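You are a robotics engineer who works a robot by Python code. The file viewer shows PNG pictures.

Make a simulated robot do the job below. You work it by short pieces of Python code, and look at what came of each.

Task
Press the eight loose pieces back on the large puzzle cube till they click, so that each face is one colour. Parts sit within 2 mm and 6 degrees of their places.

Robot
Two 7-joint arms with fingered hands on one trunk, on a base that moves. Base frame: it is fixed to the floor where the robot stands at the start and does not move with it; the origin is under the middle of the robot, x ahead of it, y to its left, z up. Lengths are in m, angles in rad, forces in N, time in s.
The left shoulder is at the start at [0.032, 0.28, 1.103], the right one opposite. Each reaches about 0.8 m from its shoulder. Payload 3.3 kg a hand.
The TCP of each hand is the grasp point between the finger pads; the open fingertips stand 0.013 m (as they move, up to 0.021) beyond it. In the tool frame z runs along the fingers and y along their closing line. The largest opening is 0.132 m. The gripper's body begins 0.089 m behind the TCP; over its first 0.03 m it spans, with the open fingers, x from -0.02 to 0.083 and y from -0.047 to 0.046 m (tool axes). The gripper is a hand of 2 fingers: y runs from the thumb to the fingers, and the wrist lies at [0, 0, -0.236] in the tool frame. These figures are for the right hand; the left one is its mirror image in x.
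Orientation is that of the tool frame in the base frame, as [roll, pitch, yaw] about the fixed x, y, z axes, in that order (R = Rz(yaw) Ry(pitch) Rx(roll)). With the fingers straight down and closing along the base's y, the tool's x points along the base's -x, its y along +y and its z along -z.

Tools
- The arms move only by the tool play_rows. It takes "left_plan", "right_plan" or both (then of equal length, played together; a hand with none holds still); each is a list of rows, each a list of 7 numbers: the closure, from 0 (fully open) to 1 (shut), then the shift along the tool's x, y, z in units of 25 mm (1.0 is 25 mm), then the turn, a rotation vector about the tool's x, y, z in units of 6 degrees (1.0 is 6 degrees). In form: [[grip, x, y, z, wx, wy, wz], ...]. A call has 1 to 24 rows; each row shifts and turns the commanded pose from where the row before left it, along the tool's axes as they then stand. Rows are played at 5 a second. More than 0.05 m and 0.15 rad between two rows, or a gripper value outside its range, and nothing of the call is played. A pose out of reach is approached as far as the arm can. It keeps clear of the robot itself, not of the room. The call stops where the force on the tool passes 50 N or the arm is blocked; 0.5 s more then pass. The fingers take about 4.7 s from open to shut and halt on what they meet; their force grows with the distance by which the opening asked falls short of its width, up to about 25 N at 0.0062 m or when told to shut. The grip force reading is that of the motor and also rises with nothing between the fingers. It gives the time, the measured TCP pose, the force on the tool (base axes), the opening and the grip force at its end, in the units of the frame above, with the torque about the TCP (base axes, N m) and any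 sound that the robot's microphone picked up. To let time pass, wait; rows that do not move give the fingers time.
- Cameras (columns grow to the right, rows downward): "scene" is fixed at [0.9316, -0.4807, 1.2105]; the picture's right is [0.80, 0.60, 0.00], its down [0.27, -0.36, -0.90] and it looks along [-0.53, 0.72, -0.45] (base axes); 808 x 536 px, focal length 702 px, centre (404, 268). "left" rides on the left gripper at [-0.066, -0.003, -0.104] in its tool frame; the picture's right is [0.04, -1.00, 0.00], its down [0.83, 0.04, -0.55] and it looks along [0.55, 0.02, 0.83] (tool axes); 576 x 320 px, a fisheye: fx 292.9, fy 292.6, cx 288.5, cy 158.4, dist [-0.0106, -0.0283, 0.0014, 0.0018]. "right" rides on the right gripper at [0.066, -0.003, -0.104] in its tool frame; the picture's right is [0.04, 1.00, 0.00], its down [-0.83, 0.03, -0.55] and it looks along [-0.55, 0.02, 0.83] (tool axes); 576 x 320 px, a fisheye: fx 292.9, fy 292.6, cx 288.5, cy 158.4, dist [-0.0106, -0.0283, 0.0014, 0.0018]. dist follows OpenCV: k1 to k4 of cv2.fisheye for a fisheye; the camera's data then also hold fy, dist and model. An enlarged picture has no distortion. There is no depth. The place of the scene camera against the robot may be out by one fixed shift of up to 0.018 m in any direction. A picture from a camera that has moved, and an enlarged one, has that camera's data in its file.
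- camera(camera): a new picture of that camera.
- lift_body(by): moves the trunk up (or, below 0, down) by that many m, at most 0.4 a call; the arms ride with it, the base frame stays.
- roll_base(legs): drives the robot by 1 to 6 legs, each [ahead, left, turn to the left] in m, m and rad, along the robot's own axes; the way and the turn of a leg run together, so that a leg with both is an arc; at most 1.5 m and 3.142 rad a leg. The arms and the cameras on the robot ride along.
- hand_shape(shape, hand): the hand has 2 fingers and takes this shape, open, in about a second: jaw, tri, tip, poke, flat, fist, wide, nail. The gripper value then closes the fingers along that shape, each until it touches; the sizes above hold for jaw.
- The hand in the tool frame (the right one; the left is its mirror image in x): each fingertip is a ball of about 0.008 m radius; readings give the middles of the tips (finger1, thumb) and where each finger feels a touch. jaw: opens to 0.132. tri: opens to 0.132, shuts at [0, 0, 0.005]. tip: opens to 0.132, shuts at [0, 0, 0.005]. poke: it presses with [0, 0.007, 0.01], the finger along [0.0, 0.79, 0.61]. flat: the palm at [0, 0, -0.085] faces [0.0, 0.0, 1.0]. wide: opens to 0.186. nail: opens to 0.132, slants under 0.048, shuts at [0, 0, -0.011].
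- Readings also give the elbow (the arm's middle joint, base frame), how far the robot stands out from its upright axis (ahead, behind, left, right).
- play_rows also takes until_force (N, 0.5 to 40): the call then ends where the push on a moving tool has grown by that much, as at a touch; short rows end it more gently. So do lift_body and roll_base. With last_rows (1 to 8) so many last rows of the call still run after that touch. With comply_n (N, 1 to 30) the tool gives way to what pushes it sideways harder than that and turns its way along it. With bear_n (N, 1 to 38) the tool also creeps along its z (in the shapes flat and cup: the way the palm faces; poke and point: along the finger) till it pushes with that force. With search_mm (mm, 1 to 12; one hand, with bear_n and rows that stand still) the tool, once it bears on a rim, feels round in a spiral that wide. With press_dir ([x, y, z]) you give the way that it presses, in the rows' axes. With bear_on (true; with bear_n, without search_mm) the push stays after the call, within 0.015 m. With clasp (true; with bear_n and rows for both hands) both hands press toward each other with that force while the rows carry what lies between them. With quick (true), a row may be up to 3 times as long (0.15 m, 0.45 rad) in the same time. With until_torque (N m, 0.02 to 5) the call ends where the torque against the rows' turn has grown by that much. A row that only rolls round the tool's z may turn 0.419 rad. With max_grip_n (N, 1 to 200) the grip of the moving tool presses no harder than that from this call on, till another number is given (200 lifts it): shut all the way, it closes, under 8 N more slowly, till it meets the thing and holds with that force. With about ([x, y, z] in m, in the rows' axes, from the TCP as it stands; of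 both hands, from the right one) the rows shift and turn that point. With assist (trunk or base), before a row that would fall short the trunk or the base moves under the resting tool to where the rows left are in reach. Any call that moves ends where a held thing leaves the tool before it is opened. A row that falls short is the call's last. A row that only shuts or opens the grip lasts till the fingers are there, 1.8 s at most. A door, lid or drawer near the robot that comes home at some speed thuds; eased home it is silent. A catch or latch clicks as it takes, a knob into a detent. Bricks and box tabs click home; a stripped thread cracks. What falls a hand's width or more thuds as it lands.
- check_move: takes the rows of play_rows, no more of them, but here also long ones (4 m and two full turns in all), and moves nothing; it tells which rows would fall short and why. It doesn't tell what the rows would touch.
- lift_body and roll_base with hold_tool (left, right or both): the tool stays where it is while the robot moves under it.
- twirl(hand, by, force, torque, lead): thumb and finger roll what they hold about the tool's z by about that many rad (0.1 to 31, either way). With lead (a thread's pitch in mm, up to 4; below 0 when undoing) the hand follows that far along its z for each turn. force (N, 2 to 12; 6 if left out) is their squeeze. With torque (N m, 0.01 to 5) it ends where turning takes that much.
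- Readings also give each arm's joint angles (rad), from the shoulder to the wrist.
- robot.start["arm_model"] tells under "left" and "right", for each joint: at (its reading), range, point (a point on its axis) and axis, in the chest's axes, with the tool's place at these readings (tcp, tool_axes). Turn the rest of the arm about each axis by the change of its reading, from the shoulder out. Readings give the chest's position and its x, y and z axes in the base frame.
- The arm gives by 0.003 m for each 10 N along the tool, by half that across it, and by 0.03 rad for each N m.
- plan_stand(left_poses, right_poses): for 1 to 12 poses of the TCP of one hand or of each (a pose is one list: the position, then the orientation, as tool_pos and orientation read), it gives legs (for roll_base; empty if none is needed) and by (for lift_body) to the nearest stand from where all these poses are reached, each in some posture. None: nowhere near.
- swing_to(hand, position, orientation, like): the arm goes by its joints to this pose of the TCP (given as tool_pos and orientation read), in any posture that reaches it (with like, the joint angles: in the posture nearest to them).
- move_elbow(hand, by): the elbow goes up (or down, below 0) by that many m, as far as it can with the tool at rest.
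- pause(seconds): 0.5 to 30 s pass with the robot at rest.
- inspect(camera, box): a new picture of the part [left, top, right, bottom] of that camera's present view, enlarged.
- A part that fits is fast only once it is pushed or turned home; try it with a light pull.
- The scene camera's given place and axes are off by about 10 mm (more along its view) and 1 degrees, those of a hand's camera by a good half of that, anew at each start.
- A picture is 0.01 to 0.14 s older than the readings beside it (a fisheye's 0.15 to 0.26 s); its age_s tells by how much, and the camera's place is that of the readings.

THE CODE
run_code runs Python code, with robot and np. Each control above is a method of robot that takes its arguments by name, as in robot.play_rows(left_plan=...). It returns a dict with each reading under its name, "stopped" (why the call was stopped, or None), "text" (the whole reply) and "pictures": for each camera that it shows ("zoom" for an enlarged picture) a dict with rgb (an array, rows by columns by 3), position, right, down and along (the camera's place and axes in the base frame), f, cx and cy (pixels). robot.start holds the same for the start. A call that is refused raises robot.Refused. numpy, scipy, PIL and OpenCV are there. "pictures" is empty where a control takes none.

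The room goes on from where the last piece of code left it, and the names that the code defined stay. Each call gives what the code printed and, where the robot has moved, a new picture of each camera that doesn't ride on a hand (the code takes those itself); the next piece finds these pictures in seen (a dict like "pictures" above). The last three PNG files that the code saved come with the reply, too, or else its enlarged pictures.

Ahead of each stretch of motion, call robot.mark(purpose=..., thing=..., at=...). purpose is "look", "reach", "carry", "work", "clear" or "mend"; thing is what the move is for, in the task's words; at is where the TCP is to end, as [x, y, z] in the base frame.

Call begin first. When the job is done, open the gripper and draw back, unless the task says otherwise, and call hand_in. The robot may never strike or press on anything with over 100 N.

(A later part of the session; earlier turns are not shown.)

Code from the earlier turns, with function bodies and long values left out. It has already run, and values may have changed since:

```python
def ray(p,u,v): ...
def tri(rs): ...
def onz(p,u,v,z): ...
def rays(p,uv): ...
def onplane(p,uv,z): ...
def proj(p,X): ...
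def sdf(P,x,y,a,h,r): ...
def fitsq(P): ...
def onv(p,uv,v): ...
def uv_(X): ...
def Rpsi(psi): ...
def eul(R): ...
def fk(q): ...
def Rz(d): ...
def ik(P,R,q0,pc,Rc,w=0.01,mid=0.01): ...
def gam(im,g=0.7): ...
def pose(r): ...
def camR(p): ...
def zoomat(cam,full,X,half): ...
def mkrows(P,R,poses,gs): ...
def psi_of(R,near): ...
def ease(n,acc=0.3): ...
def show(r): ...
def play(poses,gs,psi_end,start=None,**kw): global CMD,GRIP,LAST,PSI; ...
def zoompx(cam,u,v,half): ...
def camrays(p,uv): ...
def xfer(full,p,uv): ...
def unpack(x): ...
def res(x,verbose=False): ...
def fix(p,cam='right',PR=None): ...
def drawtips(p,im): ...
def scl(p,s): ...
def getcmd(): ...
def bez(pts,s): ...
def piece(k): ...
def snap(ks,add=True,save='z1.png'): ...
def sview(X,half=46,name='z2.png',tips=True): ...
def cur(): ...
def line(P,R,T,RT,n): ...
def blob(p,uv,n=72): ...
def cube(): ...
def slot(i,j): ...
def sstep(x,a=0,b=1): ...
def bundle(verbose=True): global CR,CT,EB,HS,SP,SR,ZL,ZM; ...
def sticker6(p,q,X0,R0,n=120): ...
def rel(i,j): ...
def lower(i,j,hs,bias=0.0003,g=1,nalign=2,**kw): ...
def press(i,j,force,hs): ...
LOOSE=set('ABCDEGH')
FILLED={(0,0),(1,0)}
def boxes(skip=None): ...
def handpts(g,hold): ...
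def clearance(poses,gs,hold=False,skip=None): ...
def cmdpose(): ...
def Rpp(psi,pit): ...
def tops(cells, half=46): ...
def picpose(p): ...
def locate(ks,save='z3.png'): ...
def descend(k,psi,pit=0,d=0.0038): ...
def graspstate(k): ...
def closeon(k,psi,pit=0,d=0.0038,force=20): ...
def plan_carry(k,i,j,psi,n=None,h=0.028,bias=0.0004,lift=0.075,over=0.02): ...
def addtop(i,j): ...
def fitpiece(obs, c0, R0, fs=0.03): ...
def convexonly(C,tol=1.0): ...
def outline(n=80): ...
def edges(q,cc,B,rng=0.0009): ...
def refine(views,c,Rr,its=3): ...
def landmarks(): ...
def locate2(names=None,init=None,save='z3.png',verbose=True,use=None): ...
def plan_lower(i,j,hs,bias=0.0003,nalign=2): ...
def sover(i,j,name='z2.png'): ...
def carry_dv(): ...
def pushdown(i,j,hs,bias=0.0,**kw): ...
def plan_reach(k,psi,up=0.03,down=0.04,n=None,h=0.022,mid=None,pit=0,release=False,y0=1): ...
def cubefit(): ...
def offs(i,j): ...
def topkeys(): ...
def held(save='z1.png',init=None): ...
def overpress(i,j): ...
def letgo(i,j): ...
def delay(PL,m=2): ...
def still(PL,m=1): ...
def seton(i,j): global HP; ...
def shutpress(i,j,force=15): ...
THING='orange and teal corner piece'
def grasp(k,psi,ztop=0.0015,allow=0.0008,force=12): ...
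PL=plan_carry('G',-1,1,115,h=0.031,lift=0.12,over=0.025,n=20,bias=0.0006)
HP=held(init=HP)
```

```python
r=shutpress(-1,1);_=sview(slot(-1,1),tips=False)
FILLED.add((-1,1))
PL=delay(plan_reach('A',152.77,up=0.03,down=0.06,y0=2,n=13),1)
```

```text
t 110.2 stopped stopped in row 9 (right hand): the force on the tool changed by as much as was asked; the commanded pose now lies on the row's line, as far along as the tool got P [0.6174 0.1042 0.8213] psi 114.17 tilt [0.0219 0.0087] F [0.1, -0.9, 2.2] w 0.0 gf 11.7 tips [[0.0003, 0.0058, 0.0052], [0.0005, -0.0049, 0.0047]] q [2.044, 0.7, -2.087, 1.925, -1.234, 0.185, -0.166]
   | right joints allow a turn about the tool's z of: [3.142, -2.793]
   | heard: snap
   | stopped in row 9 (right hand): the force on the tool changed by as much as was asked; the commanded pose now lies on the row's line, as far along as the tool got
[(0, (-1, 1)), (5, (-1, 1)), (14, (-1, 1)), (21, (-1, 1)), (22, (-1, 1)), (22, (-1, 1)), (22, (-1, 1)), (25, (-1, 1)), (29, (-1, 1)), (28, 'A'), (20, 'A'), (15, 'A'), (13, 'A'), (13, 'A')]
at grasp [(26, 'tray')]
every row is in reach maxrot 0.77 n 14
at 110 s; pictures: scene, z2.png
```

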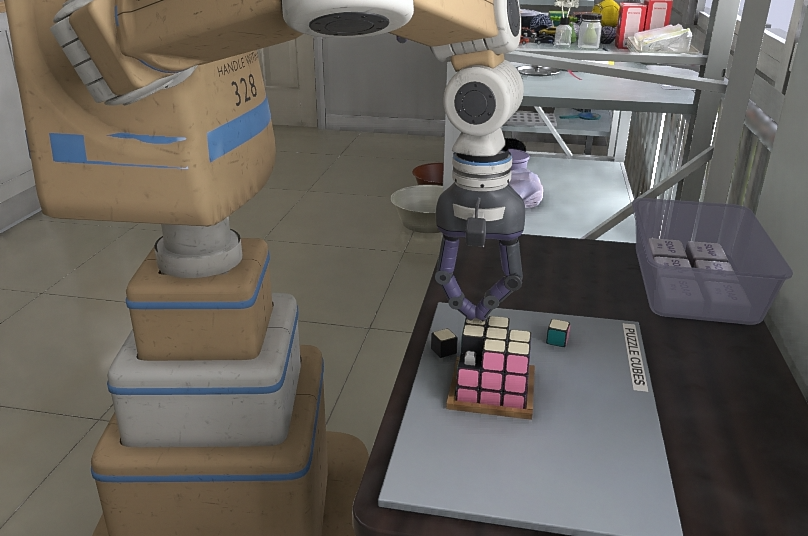

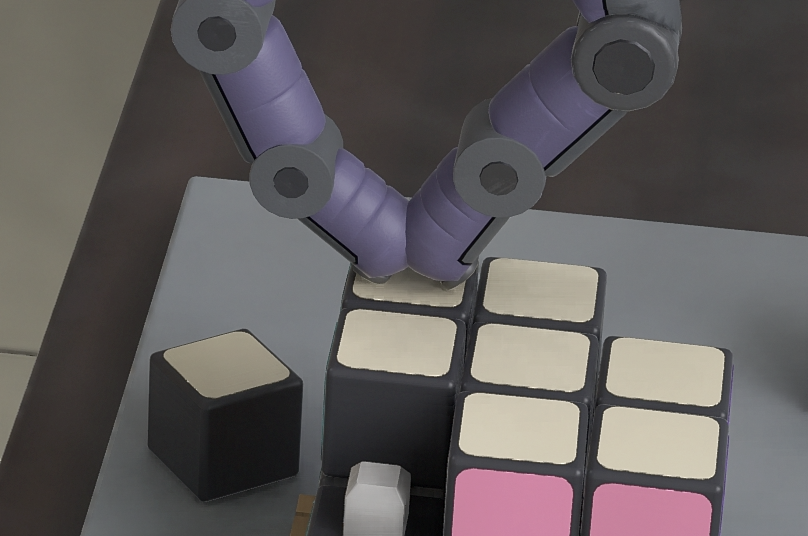

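```python
THING='purple and orange corner piece'
robot.mark(purpose='reach',thing=THING,at=piece('A').round(4).tolist())
r=play(*still(PL));print(CMD[0])
cubefit();tops(sorted(FILLED))
locate(['A']+topkeys());graspstate('A');locate2();graspstate('A')
```

```text
t 113.3 stopped None P [0.564  0.1241 0.7815] psi 153.01 tilt [ 0.0007 -0.0008] F [0.6, 0.0, 0.0] w 0.036 gf 0.0 tips [[0.0005, 0.0261, 0.0052], [-0.0002, -0.027, 0.0045]] q [1.953, 0.581, -2.11, 2.026, -1.136, 0.087, -0.63]
   | right_mean force: [-0.2, -0.31, -0.41]
   | right joints allow a turn about the tool's z of: [3.665, -2.443]
[0.56468742 0.12377663 0.78066766]
cube shift [-0.05  0.15 -0.14] [((-1, 0), 80, 0.04), ((-1, 1), 80, 0.06), ((0, -1), 80, 0.1), ((0, 0), 80, 0.08), ((0, 1), 80, 0.05), ((1, -1), 80, 0.13), ((1, 0), 80, 0.05), ('pi-1', 80, 0.04), ('pi0', 80, 0.04), ('pi1', 78, 0.05)]
(-1, 0) du -0.02 dv -0.09 (or dz -0.06) yaw 0.13 h 10.61 e 0.08
(-1, 1) du -0.01 dv 0.18 (or dz 0.11) yaw -0.05 h 10.58 e 0.07
(0, -1) du -0.03 dv -0.05 (or dz -0.03) yaw 1.19 h 10.62 e 0.08
(0, 0) du 0.00 dv -0.21 (or dz -0.13) yaw -0.13 h 10.61 e 0.08
(0, 1) du 0.03 dv -0.13 (or dz -0.07) yaw 0.19 h 10.58 e 0.08
(1, -1) du -0.00 dv 0.30 (or dz 0.19) yaw -0.44 h 10.61 e 0.08
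(1, 0) du 0.00 dv -0.05 (or dz -0.03) yaw -0.37 h 10.57 e 0.07
A d [0.87 0.98] yaw 62.79 h 10.55 e 0.01 True
M-10 out; M-11 out; M0-1 out; M00 out; M01 out; M1-1 out; M10 out; dv [-1.07 -0.86 -0.48 -0.18 -0.11 -0.08] rms 0.09
piece top in tool [ 1.3  -1.29 22.35]
dv [-1.1  -0.91 -0.47  1.08  1.8  -0.87] [('A', 80, 0.02), ('B', 80, 0.06)]
piece top in tool [ 1.35 -1.34 22.36]
at 113 s; pictures: scene, z2.png, z3.png
```

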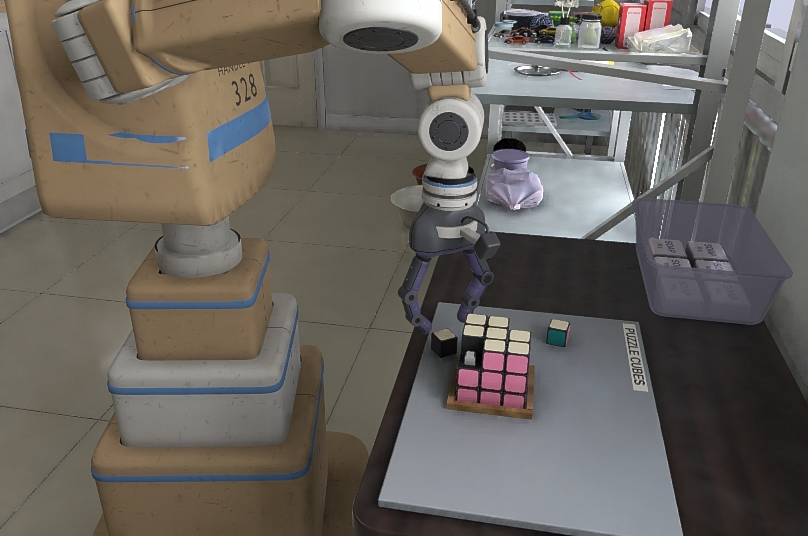

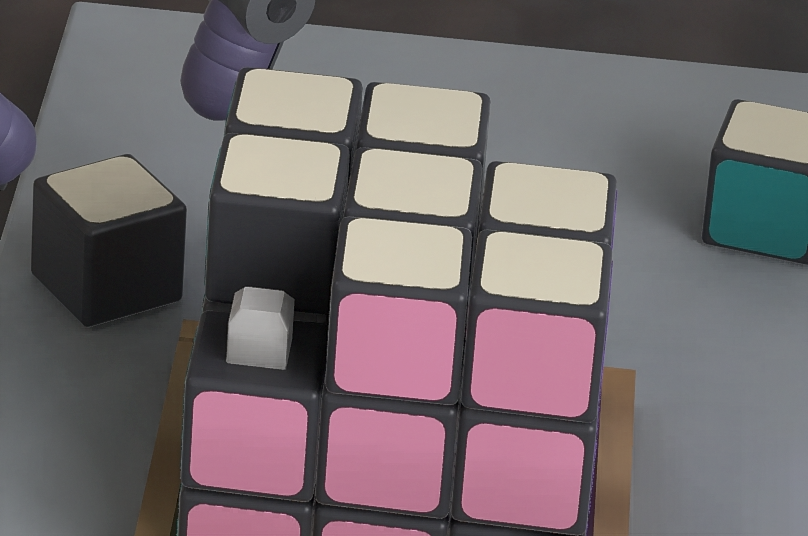

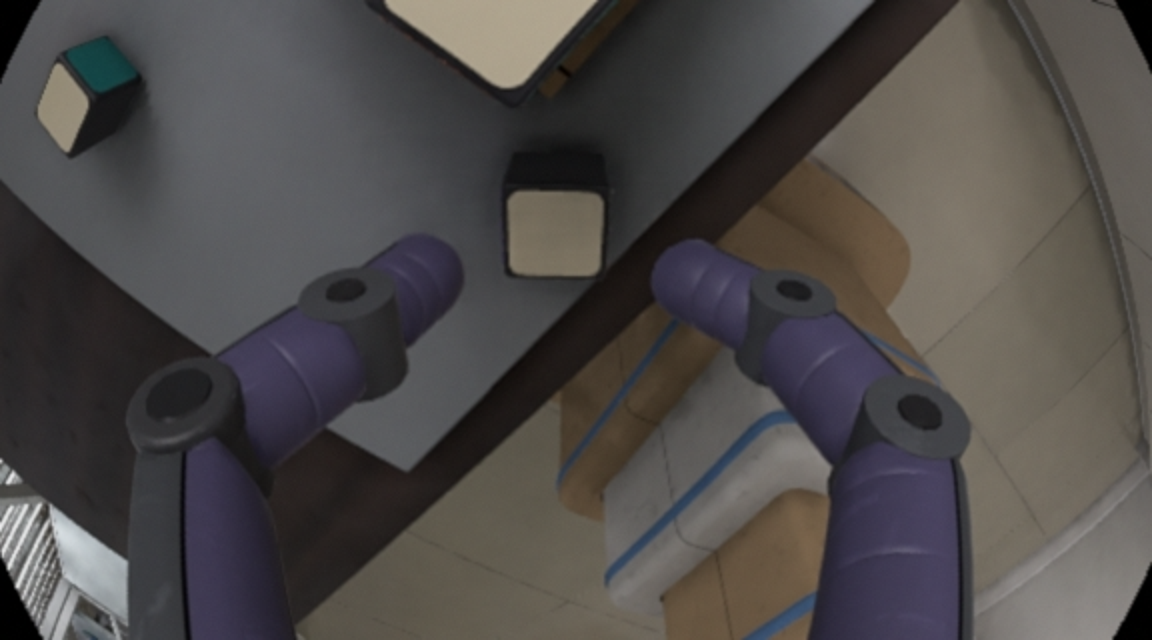

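```python
grasp('A',152.77,allow=0.0);HP=held()
PL=plan_carry('A',1,1,115,h=0.031,lift=0.13,over=0.022,n=15,bias=0.0006)
```

```text
t 114.8 stopped None P [0.5677 0.1236 0.7606] psi 152.9 tilt [-0.0011  0.0001] F [0.7, 0.6, -0.1] w 0.0324 gf 0.0 tips [[-0.0003, 0.0232, 0.0051], [0.0004, -0.0253, 0.0047]] q [1.895, 0.574, -2.129, 1.988, -1.108, 0.042, -0.66]
   | right_mean force: [-0.27, 0.28, -0.18]
   | right joints allow a turn about the tool's z of: [3.665, -2.443]
dv [-2.18  0.01 -0.88 -0.15  0.04 -0.22] [('A', 80, 0.02), ('B', 80, 0.04)]
piece top in tool [-0.82  0.23  1.06]
t 116.1 stopped None P [0.5677 0.1235 0.7606] psi 152.9 tilt [-0.0011  0.0001] F [-0.1, -0.2, -0.3] w 0.021 gf 11.9 tips [[-0.0007, 0.0176, 0.0055], [-0.0005, -0.0184, 0.0047]] q [1.895, 0.574, -2.129, 1.988, -1.108, 0.042, -0.66]
   | right_mean force: [0.24, 0.13, -0.13]
   | right_touch: [[0.0002, 0.0129, 0.0048], [-0.0002, -0.0122, 0.0035]]
   | right joints allow a turn about the tool's z of: [3.665, -2.443]
held top mm [-1.42  0.27  0.18] rot deg [0.86 0.01 0.15] e 0.014 80
[(13, 'tray'), (12, 'tray'), (15, 'tray'), (24, 'body'), (21, 'body'), (18, (-1, 1)), (15, (-1, 1)), (20, (-1, 1)), (26, (-1, 1)), (27, (0, 1)), (25, (0, 1)), (21, (0, 1)), (15, (1, 0)), (9, (1, 0)), (6, (1, 0)), (6, (1, 0))]
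every row is in reach maxrot 0.55 n 15
at 116 s; pictures: scene, z1.png
```

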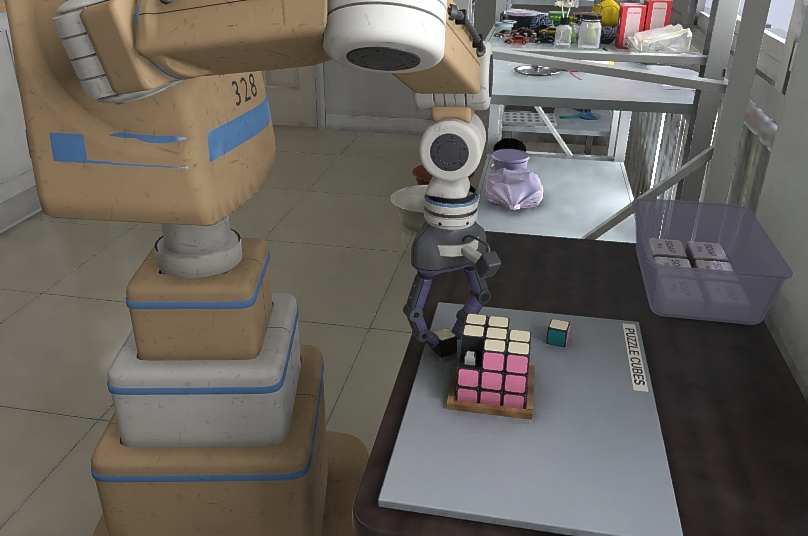

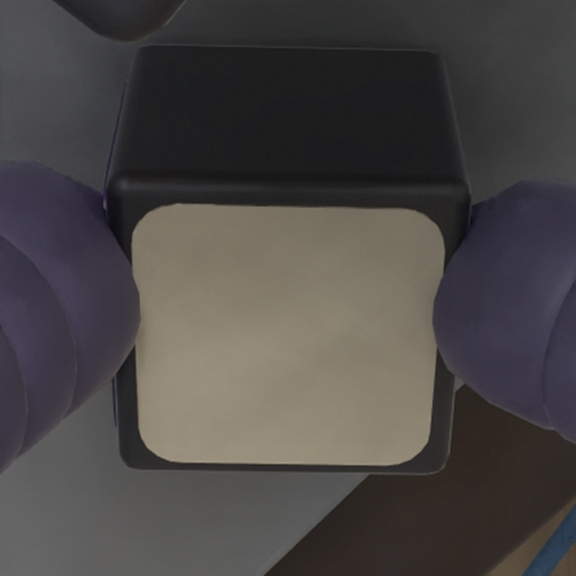

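```python
LOOSE.discard('A')
robot.mark(purpose='carry',thing=THING,at=(slot(1,1)+[0,0,0.012]).round(4).tolist())
r=play(*still(PL));print(CMD[0])
locate(sorted(LOOSE)+topkeys(),save=None);locate2();HP=held(None,init=HP);rel(1,1);sover(1,1)
```

```text
t 119.6 stopped None P [0.6644 0.1256 0.8387] psi 114.4 tilt [-0.0087 -0.0017] F [0.0, 0.3, -0.6] w 0.021 gf 12.0 tips [[-0.0007, 0.0176, 0.0055], [-0.0005, -0.0184, 0.0047]] q [2.046, 0.609, -2.107, 1.607, -1.269, 0.333, -0.393]
   | right_mean force: [0.23, 0.02, -0.43]
   | right_touch: [[-0.0001, 0.0133, 0.0047], [0.0, -0.0121, 0.0041]]
   | right joints allow a turn about the tool's z of: [3.491, -2.618]
[0.66479718 0.12437381 0.83943733]
B d [ 3.39 -9.43] yaw 22.4 h 18.55 e 6.76 False
M-10 d [1.19 1.21] yaw 24.59 h 10.53 e 0.02 True
M-11 d [1.16 1.18] yaw 23.69 h 10.45 e 0.25 False
M0-1 out; M00 d [1.27 1.21] yaw 24.27 h 10.54 e 0.01 True
M01 d [ 1.27 -0.68] yaw 29.2 h 9.19 e 1.61 False
M1-1 out; M10 d [1.34 1.24] yaw 23.9 h 10.54 e 0.01 True
dv [-1.39 -1.14 -0.39 -0.37  0.4   1.01] rms 0.11
dv [-1.39 -1.13 -0.33 -1.45 -0.94  0.68] [('B', 43, 0.02), ((-1, 0), 80, 0.01), ((-1, 1), 79, 0.03), ((0, -1), 52, 0.09), ((0, 0), 80, 0.03), ((0, 1), 44, 0.03), ((1, -1), 47, 0.04), ((1, 0), 80, 0.04)]
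held top mm [-1.4   0.33  0.19] rot deg [ 0.66 -0.23  0.09] e 0.012 80
top-slot [-1.04  1.41 29.92] bottom [-0.96  1.52  4.92] yaw -0.11
at 120 s; pictures: scene, z3.png, z2.png
```

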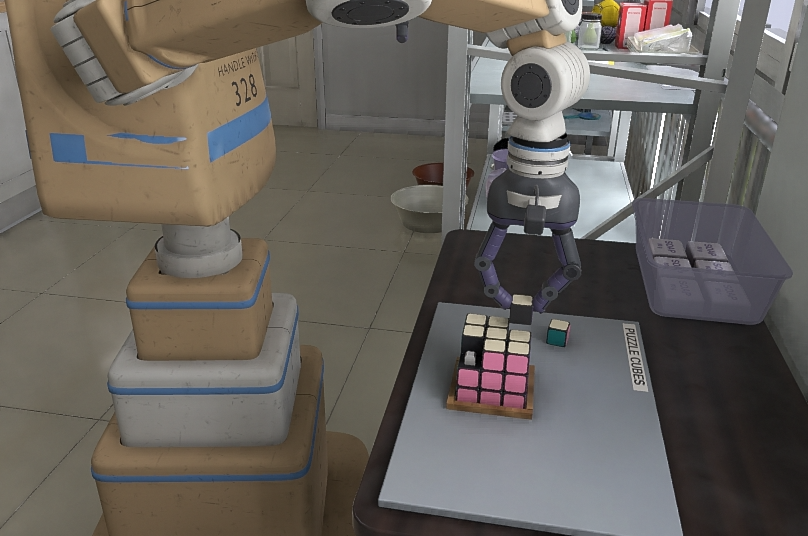

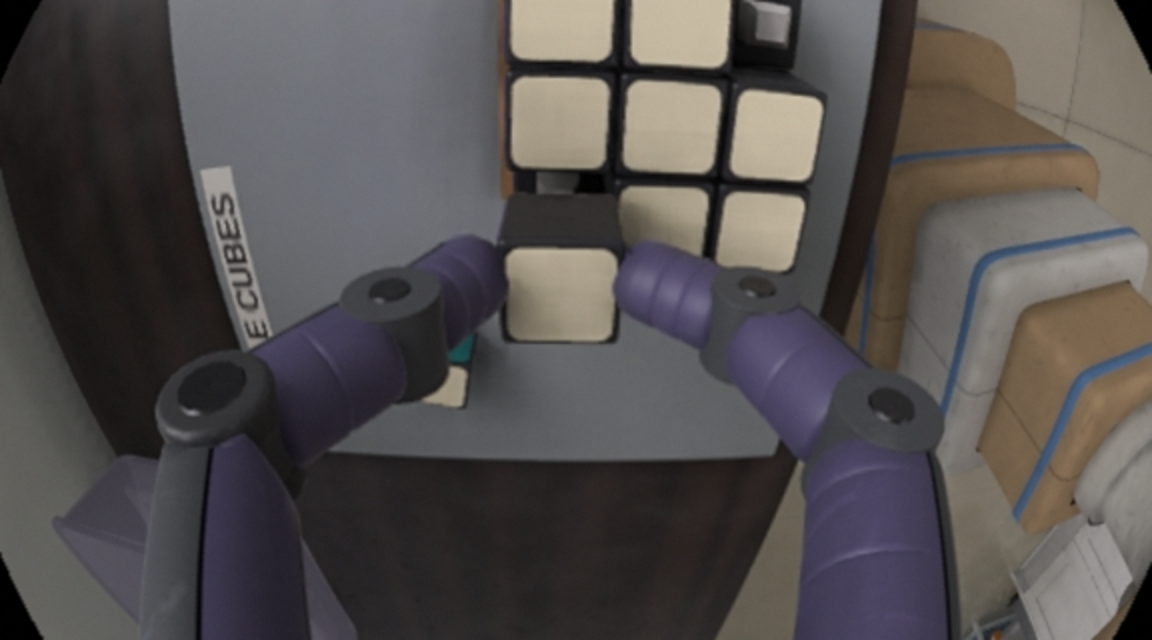

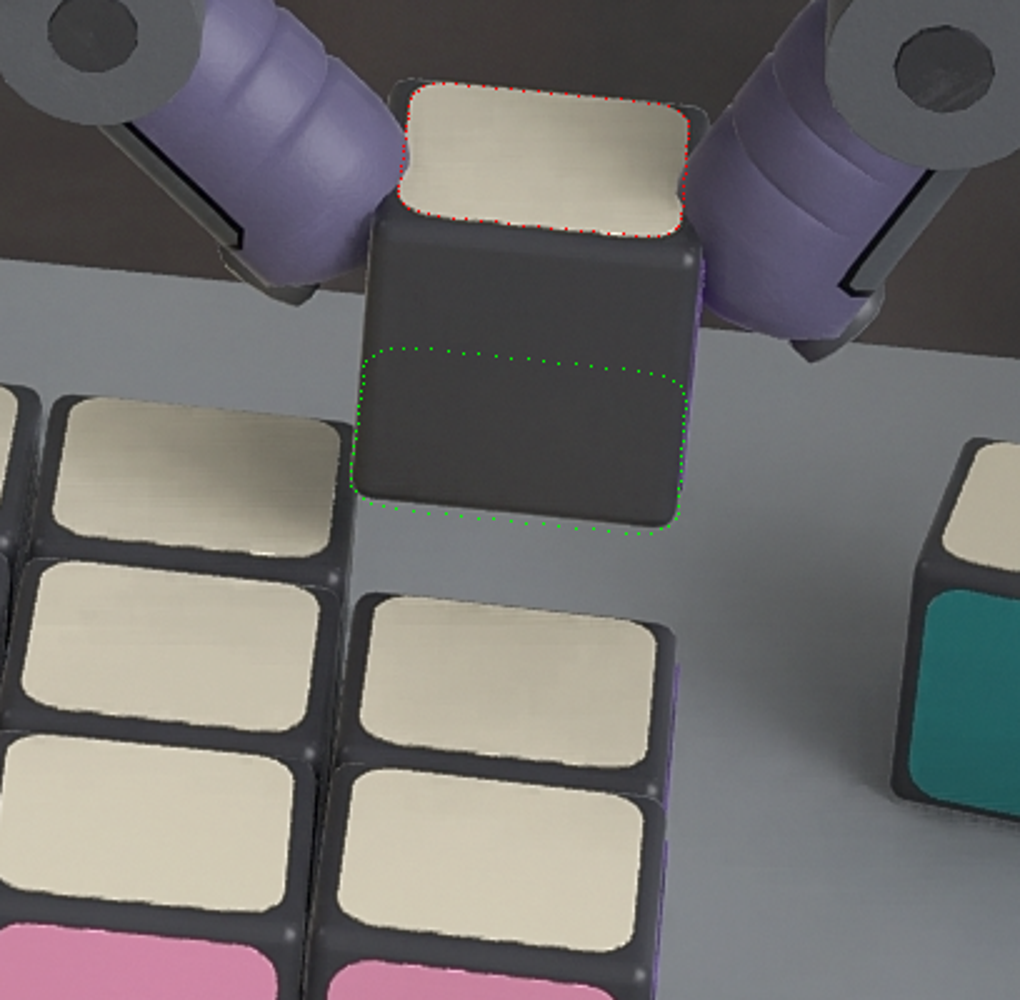

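```python
def seton(i,j):
    global HP
    h0=(rel(i,j)[0][2]-ZM)*1e3
    r=play(*plan_lower(i,j,[h0-1.2,26,22,18,15,15,15],bias=0.0006,nalign=1),until_force=6)
    locate2(init=CMD if not r['stopped'] else carry_dv(),save=None);HP=held(None,init=HP);o=offs(i,j)
    if r['stopped'] or np.abs(o).max()>0.0025:sover(i,j,'z1.png');return False
    hf=max(11,11.6-HP[0][2]*1e3)
    play(*plan_lower(i,j,[13.6,hf,hf,hf],bias=0.0002,nalign=1))
    locate2(init=CMD,save=None);HP=held(None,init=HP);o=offs(i,j);sover(i,j,'z1.png')
    if np.abs(o).max()>0.001:return False
    letgo(i,j);return True
print(seton(1,1))
```

```text
top-slot [-1.04  1.41 29.92] bottom [-0.96  1.52  4.92] yaw -0.11
t 121.2 stopped None P [0.6653 0.1235 0.8246] psi 114.51 tilt [-0.0186 -0.0041] F [-0.2, 0.0, 0.5] w 0.021 gf 12.0 tips [[-0.0007, 0.0176, 0.0055], [-0.0005, -0.0184, 0.0047]] q [2.009, 0.602, -2.115, 1.581, -1.25, 0.323, -0.407]
   | right_mean force: [-0.44, -0.01, 0.09]
   | right_touch: [[0.0005, 0.0133, 0.0047], [-0.0001, -0.0118, 0.0036]]
   | right joints allow a turn about the tool's z of: [3.491, -2.618]
dv [-0.28  0.82 -0.48 -3.41 -2.47 -0.96] [('B', 64, 0.02), ((-1, 0), 80, 0.02), ((-1, 1), 55, 0.03), ((0, -1), 58, 0.09), ((0, 0), 80, 0.04), ((0, 1), 34, 0.03), ((1, -1), 50, 0.03), ((1, 0), 80, 0.04)]
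held top mm [-1.4   0.33  0.19] rot deg [ 0.69 -0.21  0.12] e 0.012 80
top-slot [ 0.73  0.44 15.68] bottom [ 0.59  0.53 -9.32] yaw -0.12
t 122.1 stopped None P [0.666  0.1228 0.82  ] psi 114.45 tilt [-0.0071 -0.0076] F [-0.4, -0.1, 0.7] w 0.021 gf 12.2 tips [[-0.0007, 0.0176, 0.0055], [-0.0005, -0.0184, 0.0047]] q [2.002, 0.602, -2.115, 1.59, -1.244, 0.302, -0.398]
   | right_mean force: [0.11, -0.1, -0.25]
   | right_touch: [[-0.0003, 0.0133, 0.0055], [0.0, -0.0113, 0.0038]]
   | right joints allow a turn about the tool's z of: [3.491, -2.618]
dv [-1.53  0.92 -0.05 -2.01 -2.02  0.59] [('B', 72, 0.02), ((-1, 0), 80, 0.02), ((-1, 1), 49, 0.04), ((0, -1), 58, 0.09), ((0, 0), 80, 0.01), ((1, -1), 51, 0.04), ((1, 0), 80, 0.04)]
held top mm [-1.4   0.33  0.19] rot deg [ 0.68 -0.2   0.11] e 0.011 80
top-slot [-0.02  0.12 11.5 ] bottom [  0.06   0.05 -13.5 ] yaw -0.08
t 123.6 stopped None P [0.6658 0.1236 0.8266] psi 114.45 tilt [-0.0053 -0.0068] F [0.2, 0.5, 0.2] w 0.0308 gf 0.0 tips [[0.0003, 0.0236, 0.0048], [-0.0001, -0.0247, 0.0046]] q [2.014, 0.604, -2.11, 1.597, -1.255, 0.309, -0.394]
   | right joints allow a turn about the tool's z of: [3.491, -2.618]
dv [-0.5   0.7  -2.73 -2.79 -1.21 -0.27] [('B', 80, 0.02), ((-1, 0), 80, 0.02), ((-1, 1), 46, 0.05), ((0, -1), 57, 0.09), ((0, 0), 80, 0.03), ((0, 1), 46, 0.02), ((1, -1), 50, 0.04), ((1, 0), 80, 0.04)]
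True
at 124 s; pictures: scene, z1.png, z2.png, z3.png
```

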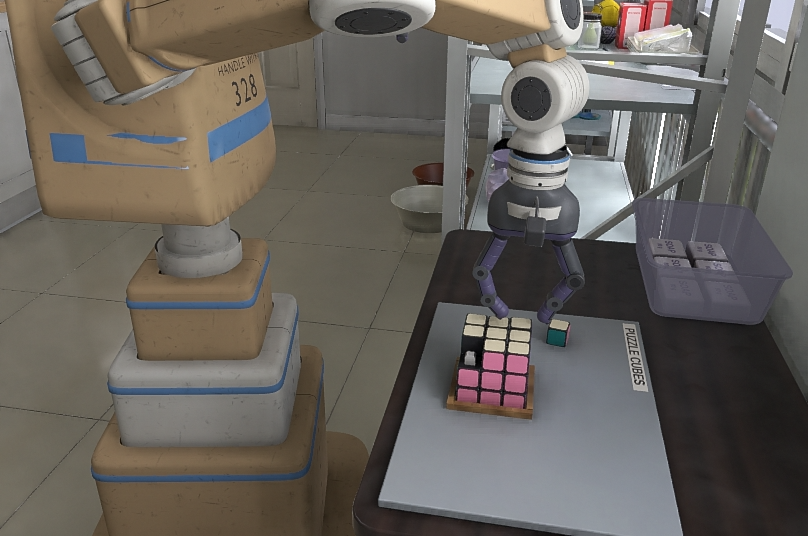

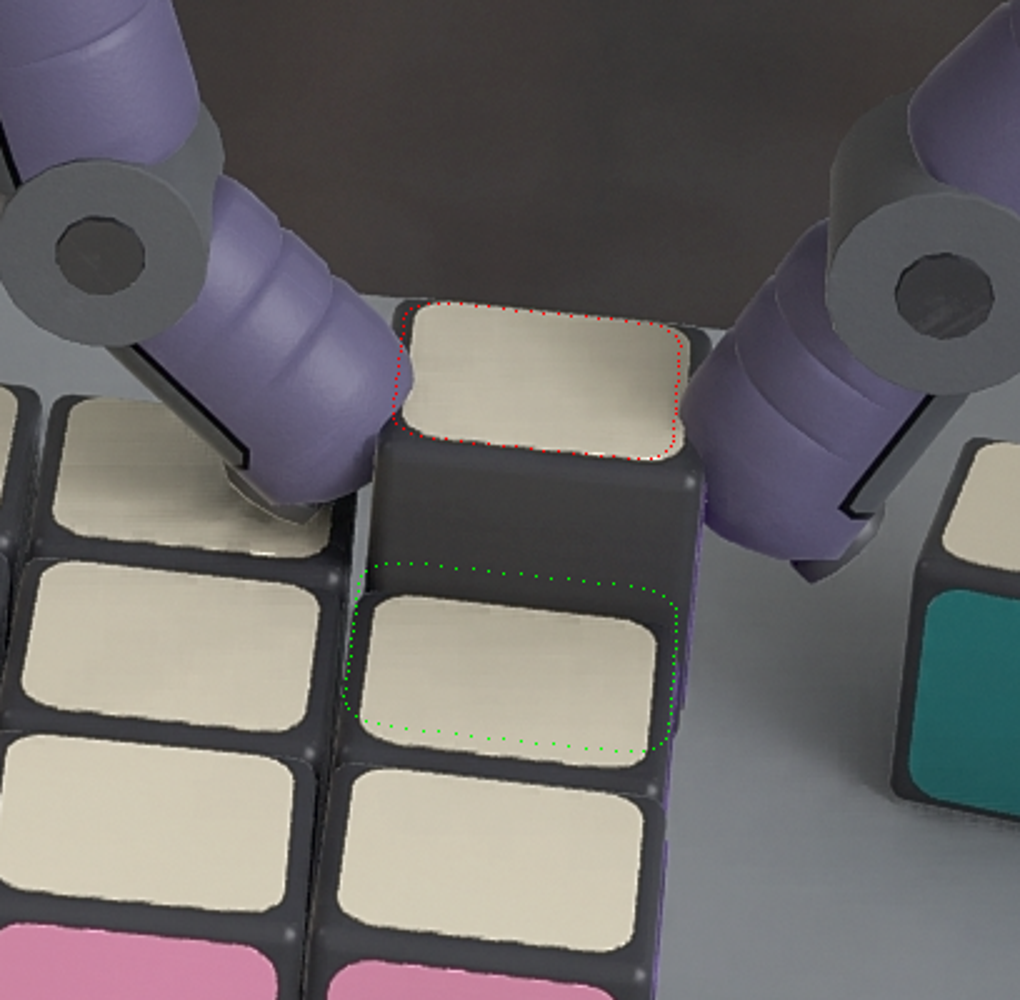

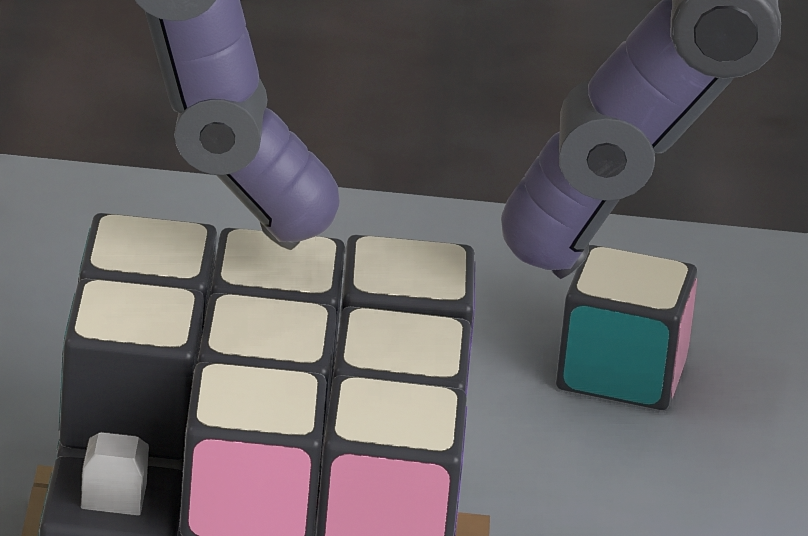

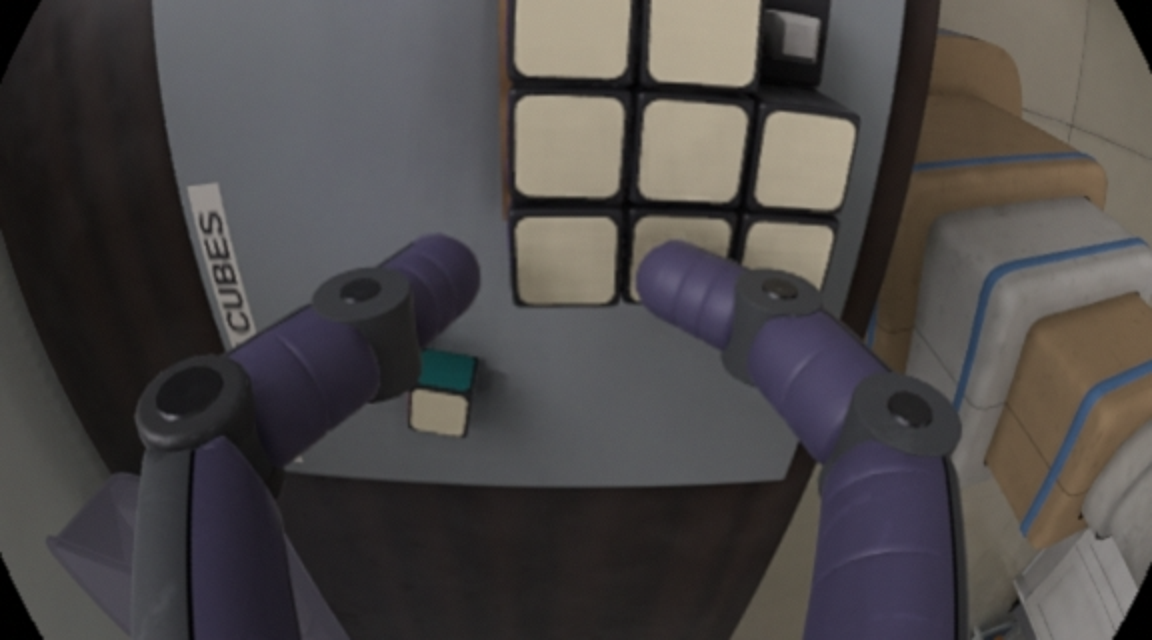

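```python
r=shutpress(1,1);_=sview(slot(1,1),tips=False)
FILLED.add((1,1))
PL=delay(plan_reach('B',104.1,up=0.025,down=0.045,y0=2,n=13),1)
```

```text
t 127.0 stopped stopped in row 9 (right hand): the force on the tool changed by as much as was asked; the commanded pose now lies on the row's line, as far along as the tool got P [0.6634 0.1245 0.8205] psi 114.45 tilt [-0.0053 -0.0068] F [0.2, 1.7, 2.0] w 0.0003 gf 12.1 tips [[0.0001, 0.0075, 0.0045], [-0.0003, -0.0041, 0.0048]] q [2.0, 0.604, -2.105, 1.6, -1.248, 0.297, -0.387]
   | right joints allow a turn about the tool's z of: [3.491, -2.793]
   | heard: snap
   | stopped in row 9 (right hand): the force on the tool changed by as much as was asked; the commanded pose now lies on the row's line, as far along as the tool got
[(1, (1, 1)), (8, (1, 1)), (15, (1, 1)), (18, (1, 1)), (24, (1, 1)), (32, (1, 1)), (42, (1, 1)), (51, 'B'), (41, 'B'), (30, 'B'), (22, 'B'), (16, 'B'), (13, 'B'), (13, 'B')]
at grasp [(45, (1, 1))]
every row is in reach maxrot 0.21 n 14
at 127 s; pictures: scene, z2.png
```

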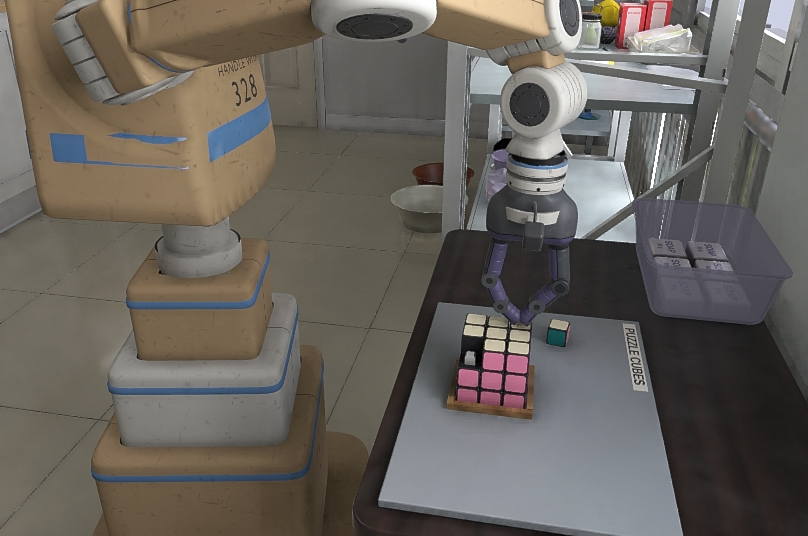

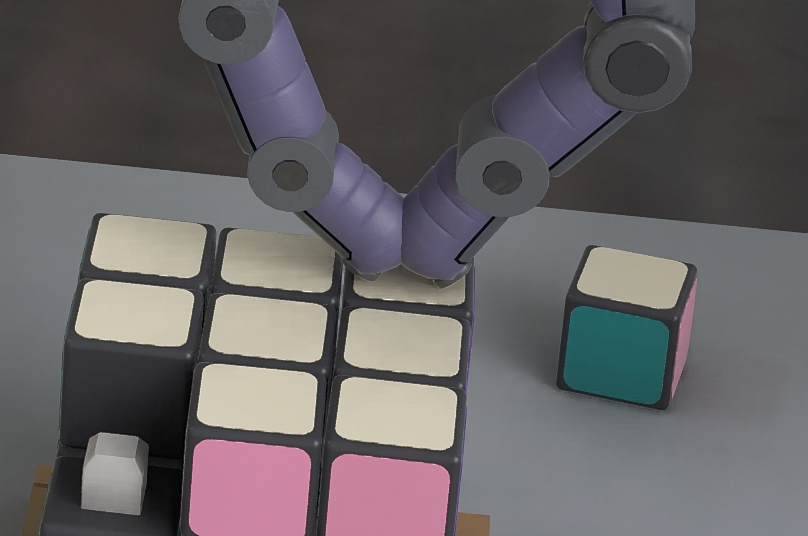

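```python
THING='teal and pink corner piece'
robot.mark(purpose='reach',thing=THING,at=piece('B').round(4).tolist())
r=play(*still(PL));print(CMD[0])
cubefit();tops(sorted(FILLED))
ok=locate(['B']);graspstate('B')
P,R=cur()
if ok and np.linalg.norm((piece('B')-P)[:2])<0.006:
    grasp('B',104.1,ztop=0.0018,allow=0.0002);HP=held()
    PL=plan_carry('B',-1,-1,25,h=0.031,lift=0.12,over=0.025,n=17,bias=0.0006)
```

```text
t 130.1 stopped None P [0.6675 0.2285 0.7806] psi 104.43 tilt [-0.0023  0.0025] F [-0.9, 0.2, 1.0] w 0.037 gf 0.0 tips [[-0.0008, 0.027, 0.005], [-0.0014, -0.0268, 0.0051]] q [1.812, 0.229, -2.103, 1.087, -1.206, 0.379, -0.291]
   | right_mean force: [-0.18, -0.51, 0.11]
   | right joints allow a turn about the tool's z of: [3.491, -2.967]
[0.66805176 0.22873447 0.78066766]
cube shift [-0.07  0.07  0.13] [((-1, 0), 80, 0.04), ((-1, 1), 80, 0.08), ((0, -1), 80, 0.1), ((0, 0), 80, 0.12), ((0, 1), 80, 0.07), ((1, -1), 80, 0.12), ((1, 0), 80, 0.05), ((1, 1), 80, 0.15), ('pi-1', 80, 0.04), ('pi0', 80, 0.03), ('pi1', 80, 0.03)]
(-1, 0) du -0.01 dv -0.11 (or dz -0.07) yaw 0.09 h 10.61 e 0.09
(-1, 1) du 0.00 dv 0.18 (or dz 0.11) yaw -0.08 h 10.58 e 0.07
(0, -1) du -0.05 dv -0.09 (or dz -0.06) yaw 1.29 h 10.62 e 0.08
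(0, 0) du 0.01 dv -0.24 (or dz -0.15) yaw -0.21 h 10.61 e 0.08
(0, 1) du 0.04 dv -0.15 (or dz -0.09) yaw 0.09 h 10.59 e 0.08
(1, -1) du -0.04 dv 0.24 (or dz 0.15) yaw -0.48 h 10.61 e 0.08
(1, 0) du 0.02 dv -0.07 (or dz -0.04) yaw -0.58 h 10.61 e 0.08
(1, 1) du 0.05 dv 0.21 (or dz 0.13) yaw 1.36 h 10.58 e 0.08
B d [ 0.6  -0.92] yaw 14.05 h 10.48 e 0.03 True
dv [-0.57  0.8   0.28 -0.76 -0.14  0.19] rms 0.11
piece top in tool [ 0.88 -0.98 22.21]
t 131.4 stopped None P [0.6676 0.228  0.76  ] psi 103.85 tilt [ 0.0011 -0.0069] F [-0.7, -0.2, 0.0] w 0.0299 gf 0.0 tips [[0.0006, 0.0241, 0.0061], [-0.0002, -0.0247, 0.0052]] q [1.765, 0.211, -2.119, 1.045, -1.18, 0.363, -0.295]
   | right_mean force: [0.11, 0.5, -0.33]
   | right joints allow a turn about the tool's z of: [3.491, -2.967]
dv [ 0.17  1.03  0.04 -1.53 -0.51  0.56] [('B', 80, 0.02)]
piece top in tool [ 0.35 -0.2   1.38]
t 132.6 stopped None P [0.6676 0.228  0.76  ] psi 103.85 tilt [ 0.0011 -0.0069] F [1.0, 0.4, -0.6] w 0.0213 gf 12.0 tips [[-0.0001, 0.0187, 0.005], [-0.0007, -0.0171, 0.0042]] q [1.765, 0.211, -2.119, 1.047, -1.18, 0.363, -0.293]
   | right_mean force: [-0.02, -0.13, 0.29]
   | right_touch: [[0.0001, 0.0124, 0.0049], [0.0008, -0.0112, 0.0036]]
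   | right joints allow a turn about the tool's z of: [3.491, -2.967]
held top mm [-0.2   0.65  0.21] rot deg [ 0.75 -0.83 -0.15] e 0.01 80
[(50, (1, 1)), (56, (1, 1)), (61, 'tray'), (63, 'tray'), (64, (1, 1)), (53, (1, 1)), (39, (1, 1)), (28, (1, 1)), (25, (1, 1)), (27, (1, 1)), (27, (1, 1)), (26, (1, 0)), (24, (0, 0)), (20, (0, -1)), (15, (0, -1)), (9, (0, -1)), (6, (0, -1)), (6, (0, -1))]
every row is in reach maxrot 1.0 n 17
at 133 s; pictures: scene, z2.png, z3.png, z1.png
```

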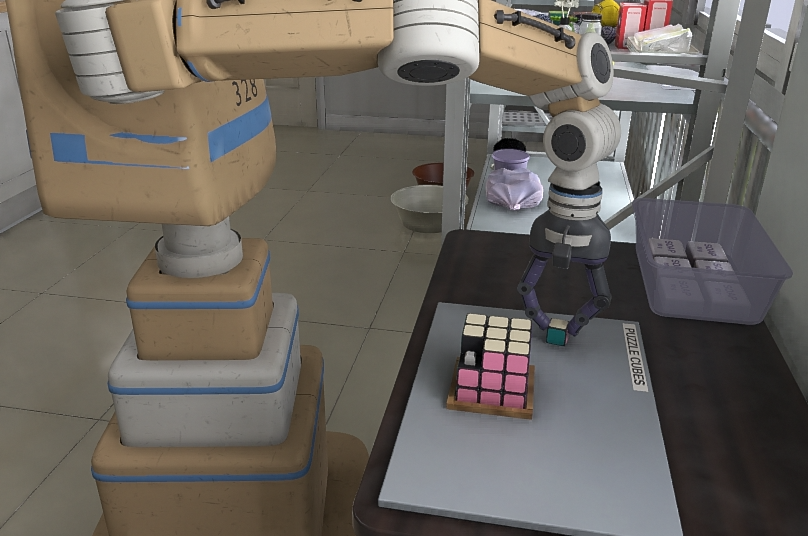

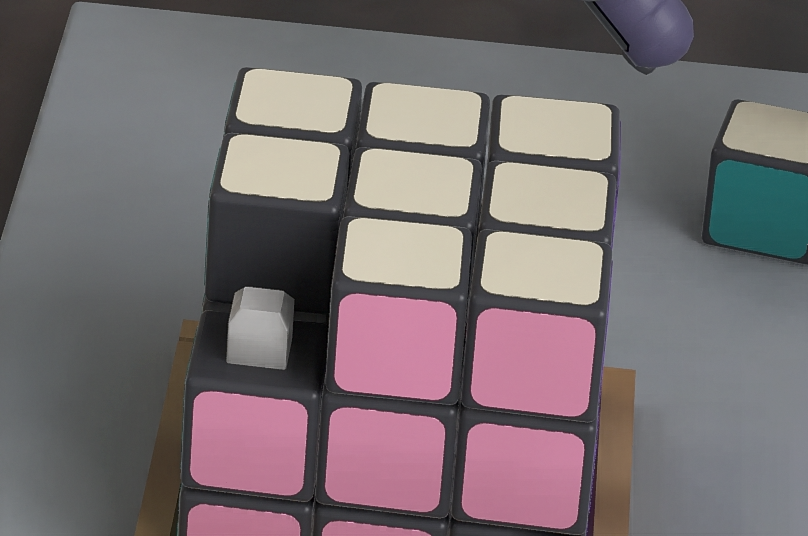

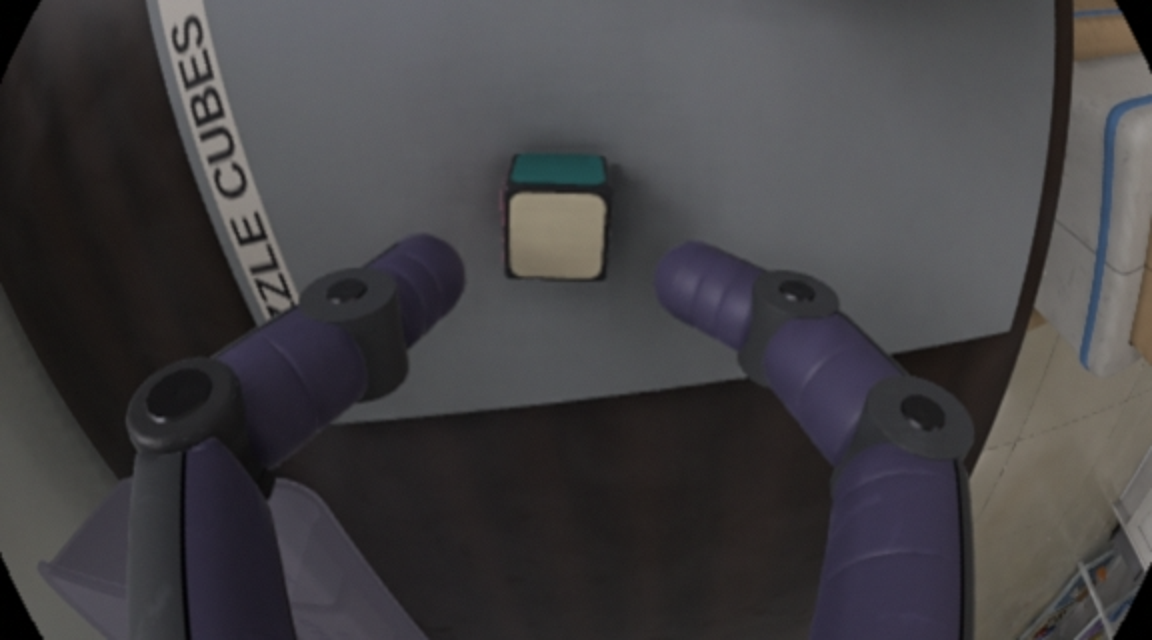

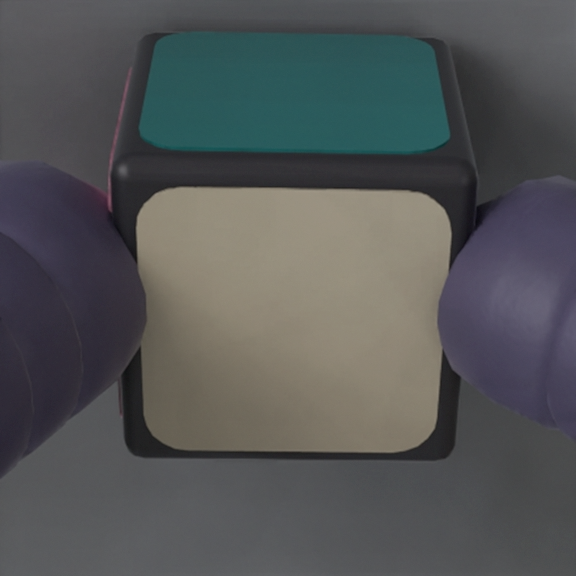

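```python
LOOSE.discard('B')
robot.mark(purpose='carry',thing=THING,at=(slot(-1,-1)+[0,0,0.012]).round(4).tolist())
r=play(*still(PL));print(CMD[0])
locate(topkeys(),save=None);locate2();HP=held(None,init=HP);rel(-1,-1);sover(-1,-1)
```

```text
t 136.5 stopped None P [0.6386 0.0568 0.8384] psi 24.9 tilt [-0.0205  0.011 ] F [-0.2, 0.7, -0.3] w 0.0213 gf 12.2 tips [[-0.0001, 0.0187, 0.005], [-0.0007, -0.0171, 0.0042]] q [2.149, 0.846, -2.162, 1.918, -1.265, 0.267, 1.225]
   | right_mean force: [0.1, 0.1, -0.19]
   | right_touch: [[0.0003, 0.0134, 0.0055], [0.0, -0.012, 0.0033]]
   | right joints allow a turn about the tool's z of: [1.745, -4.189]
[0.63897698 0.05683858 0.839462  ]
M-10 d [-3.6   0.69] yaw 25.03 h 8.66 e 1.58 False
M-11 d [-1.29  0.02] yaw 23.7 h 10.38 e 0.43 False
M0-1 d [-7.59 -3.48] yaw 24.84 h 13.62 e 0.18 False
M00 d [-3.32  0.58] yaw 35.23 h 10.81 e 2.95 False
M01 d [ 5.69 15.84] yaw 38.32 h 15.28 e 0.77 False
M1-1 d [-0.83  0.23] yaw 24.24 h 10.53 e 0.02 True
M10 d [-1.07  0.1 ] yaw 24.23 h 10.5 e 0.02 True
M11 d [ 1.85 -0.72] yaw 27.0 h 8.38 e 1.73 False
dv [ 0.95 -0.14 -0.11  4.02  1.95 -3.06] rms 0.24
dv [ 1.43  0.1  -0.55  2.07  0.75 -0.13] [((-1, 0), 41, 0.16), ((-1, 1), 72, 0.13), ((0, 0), 32, 0.03), ((1, -1), 80, 0.17), ((1, 0), 80, 0.03), ((1, 1), 41, 0.1), ('te-1', 80, 0.05), ('te0', 75, 0.05), ('te1', 76, 0.04)]
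held top mm [-0.22  0.55  0.19] rot deg [ 0.69 -0.4  -0.07] e 0.01 80
top-slot [ 0.4  -1.09 29.42] bottom [ 0.23 -0.87  4.42] yaw 0.38
at 137 s; pictures: scene, z3.png, z2.png
```

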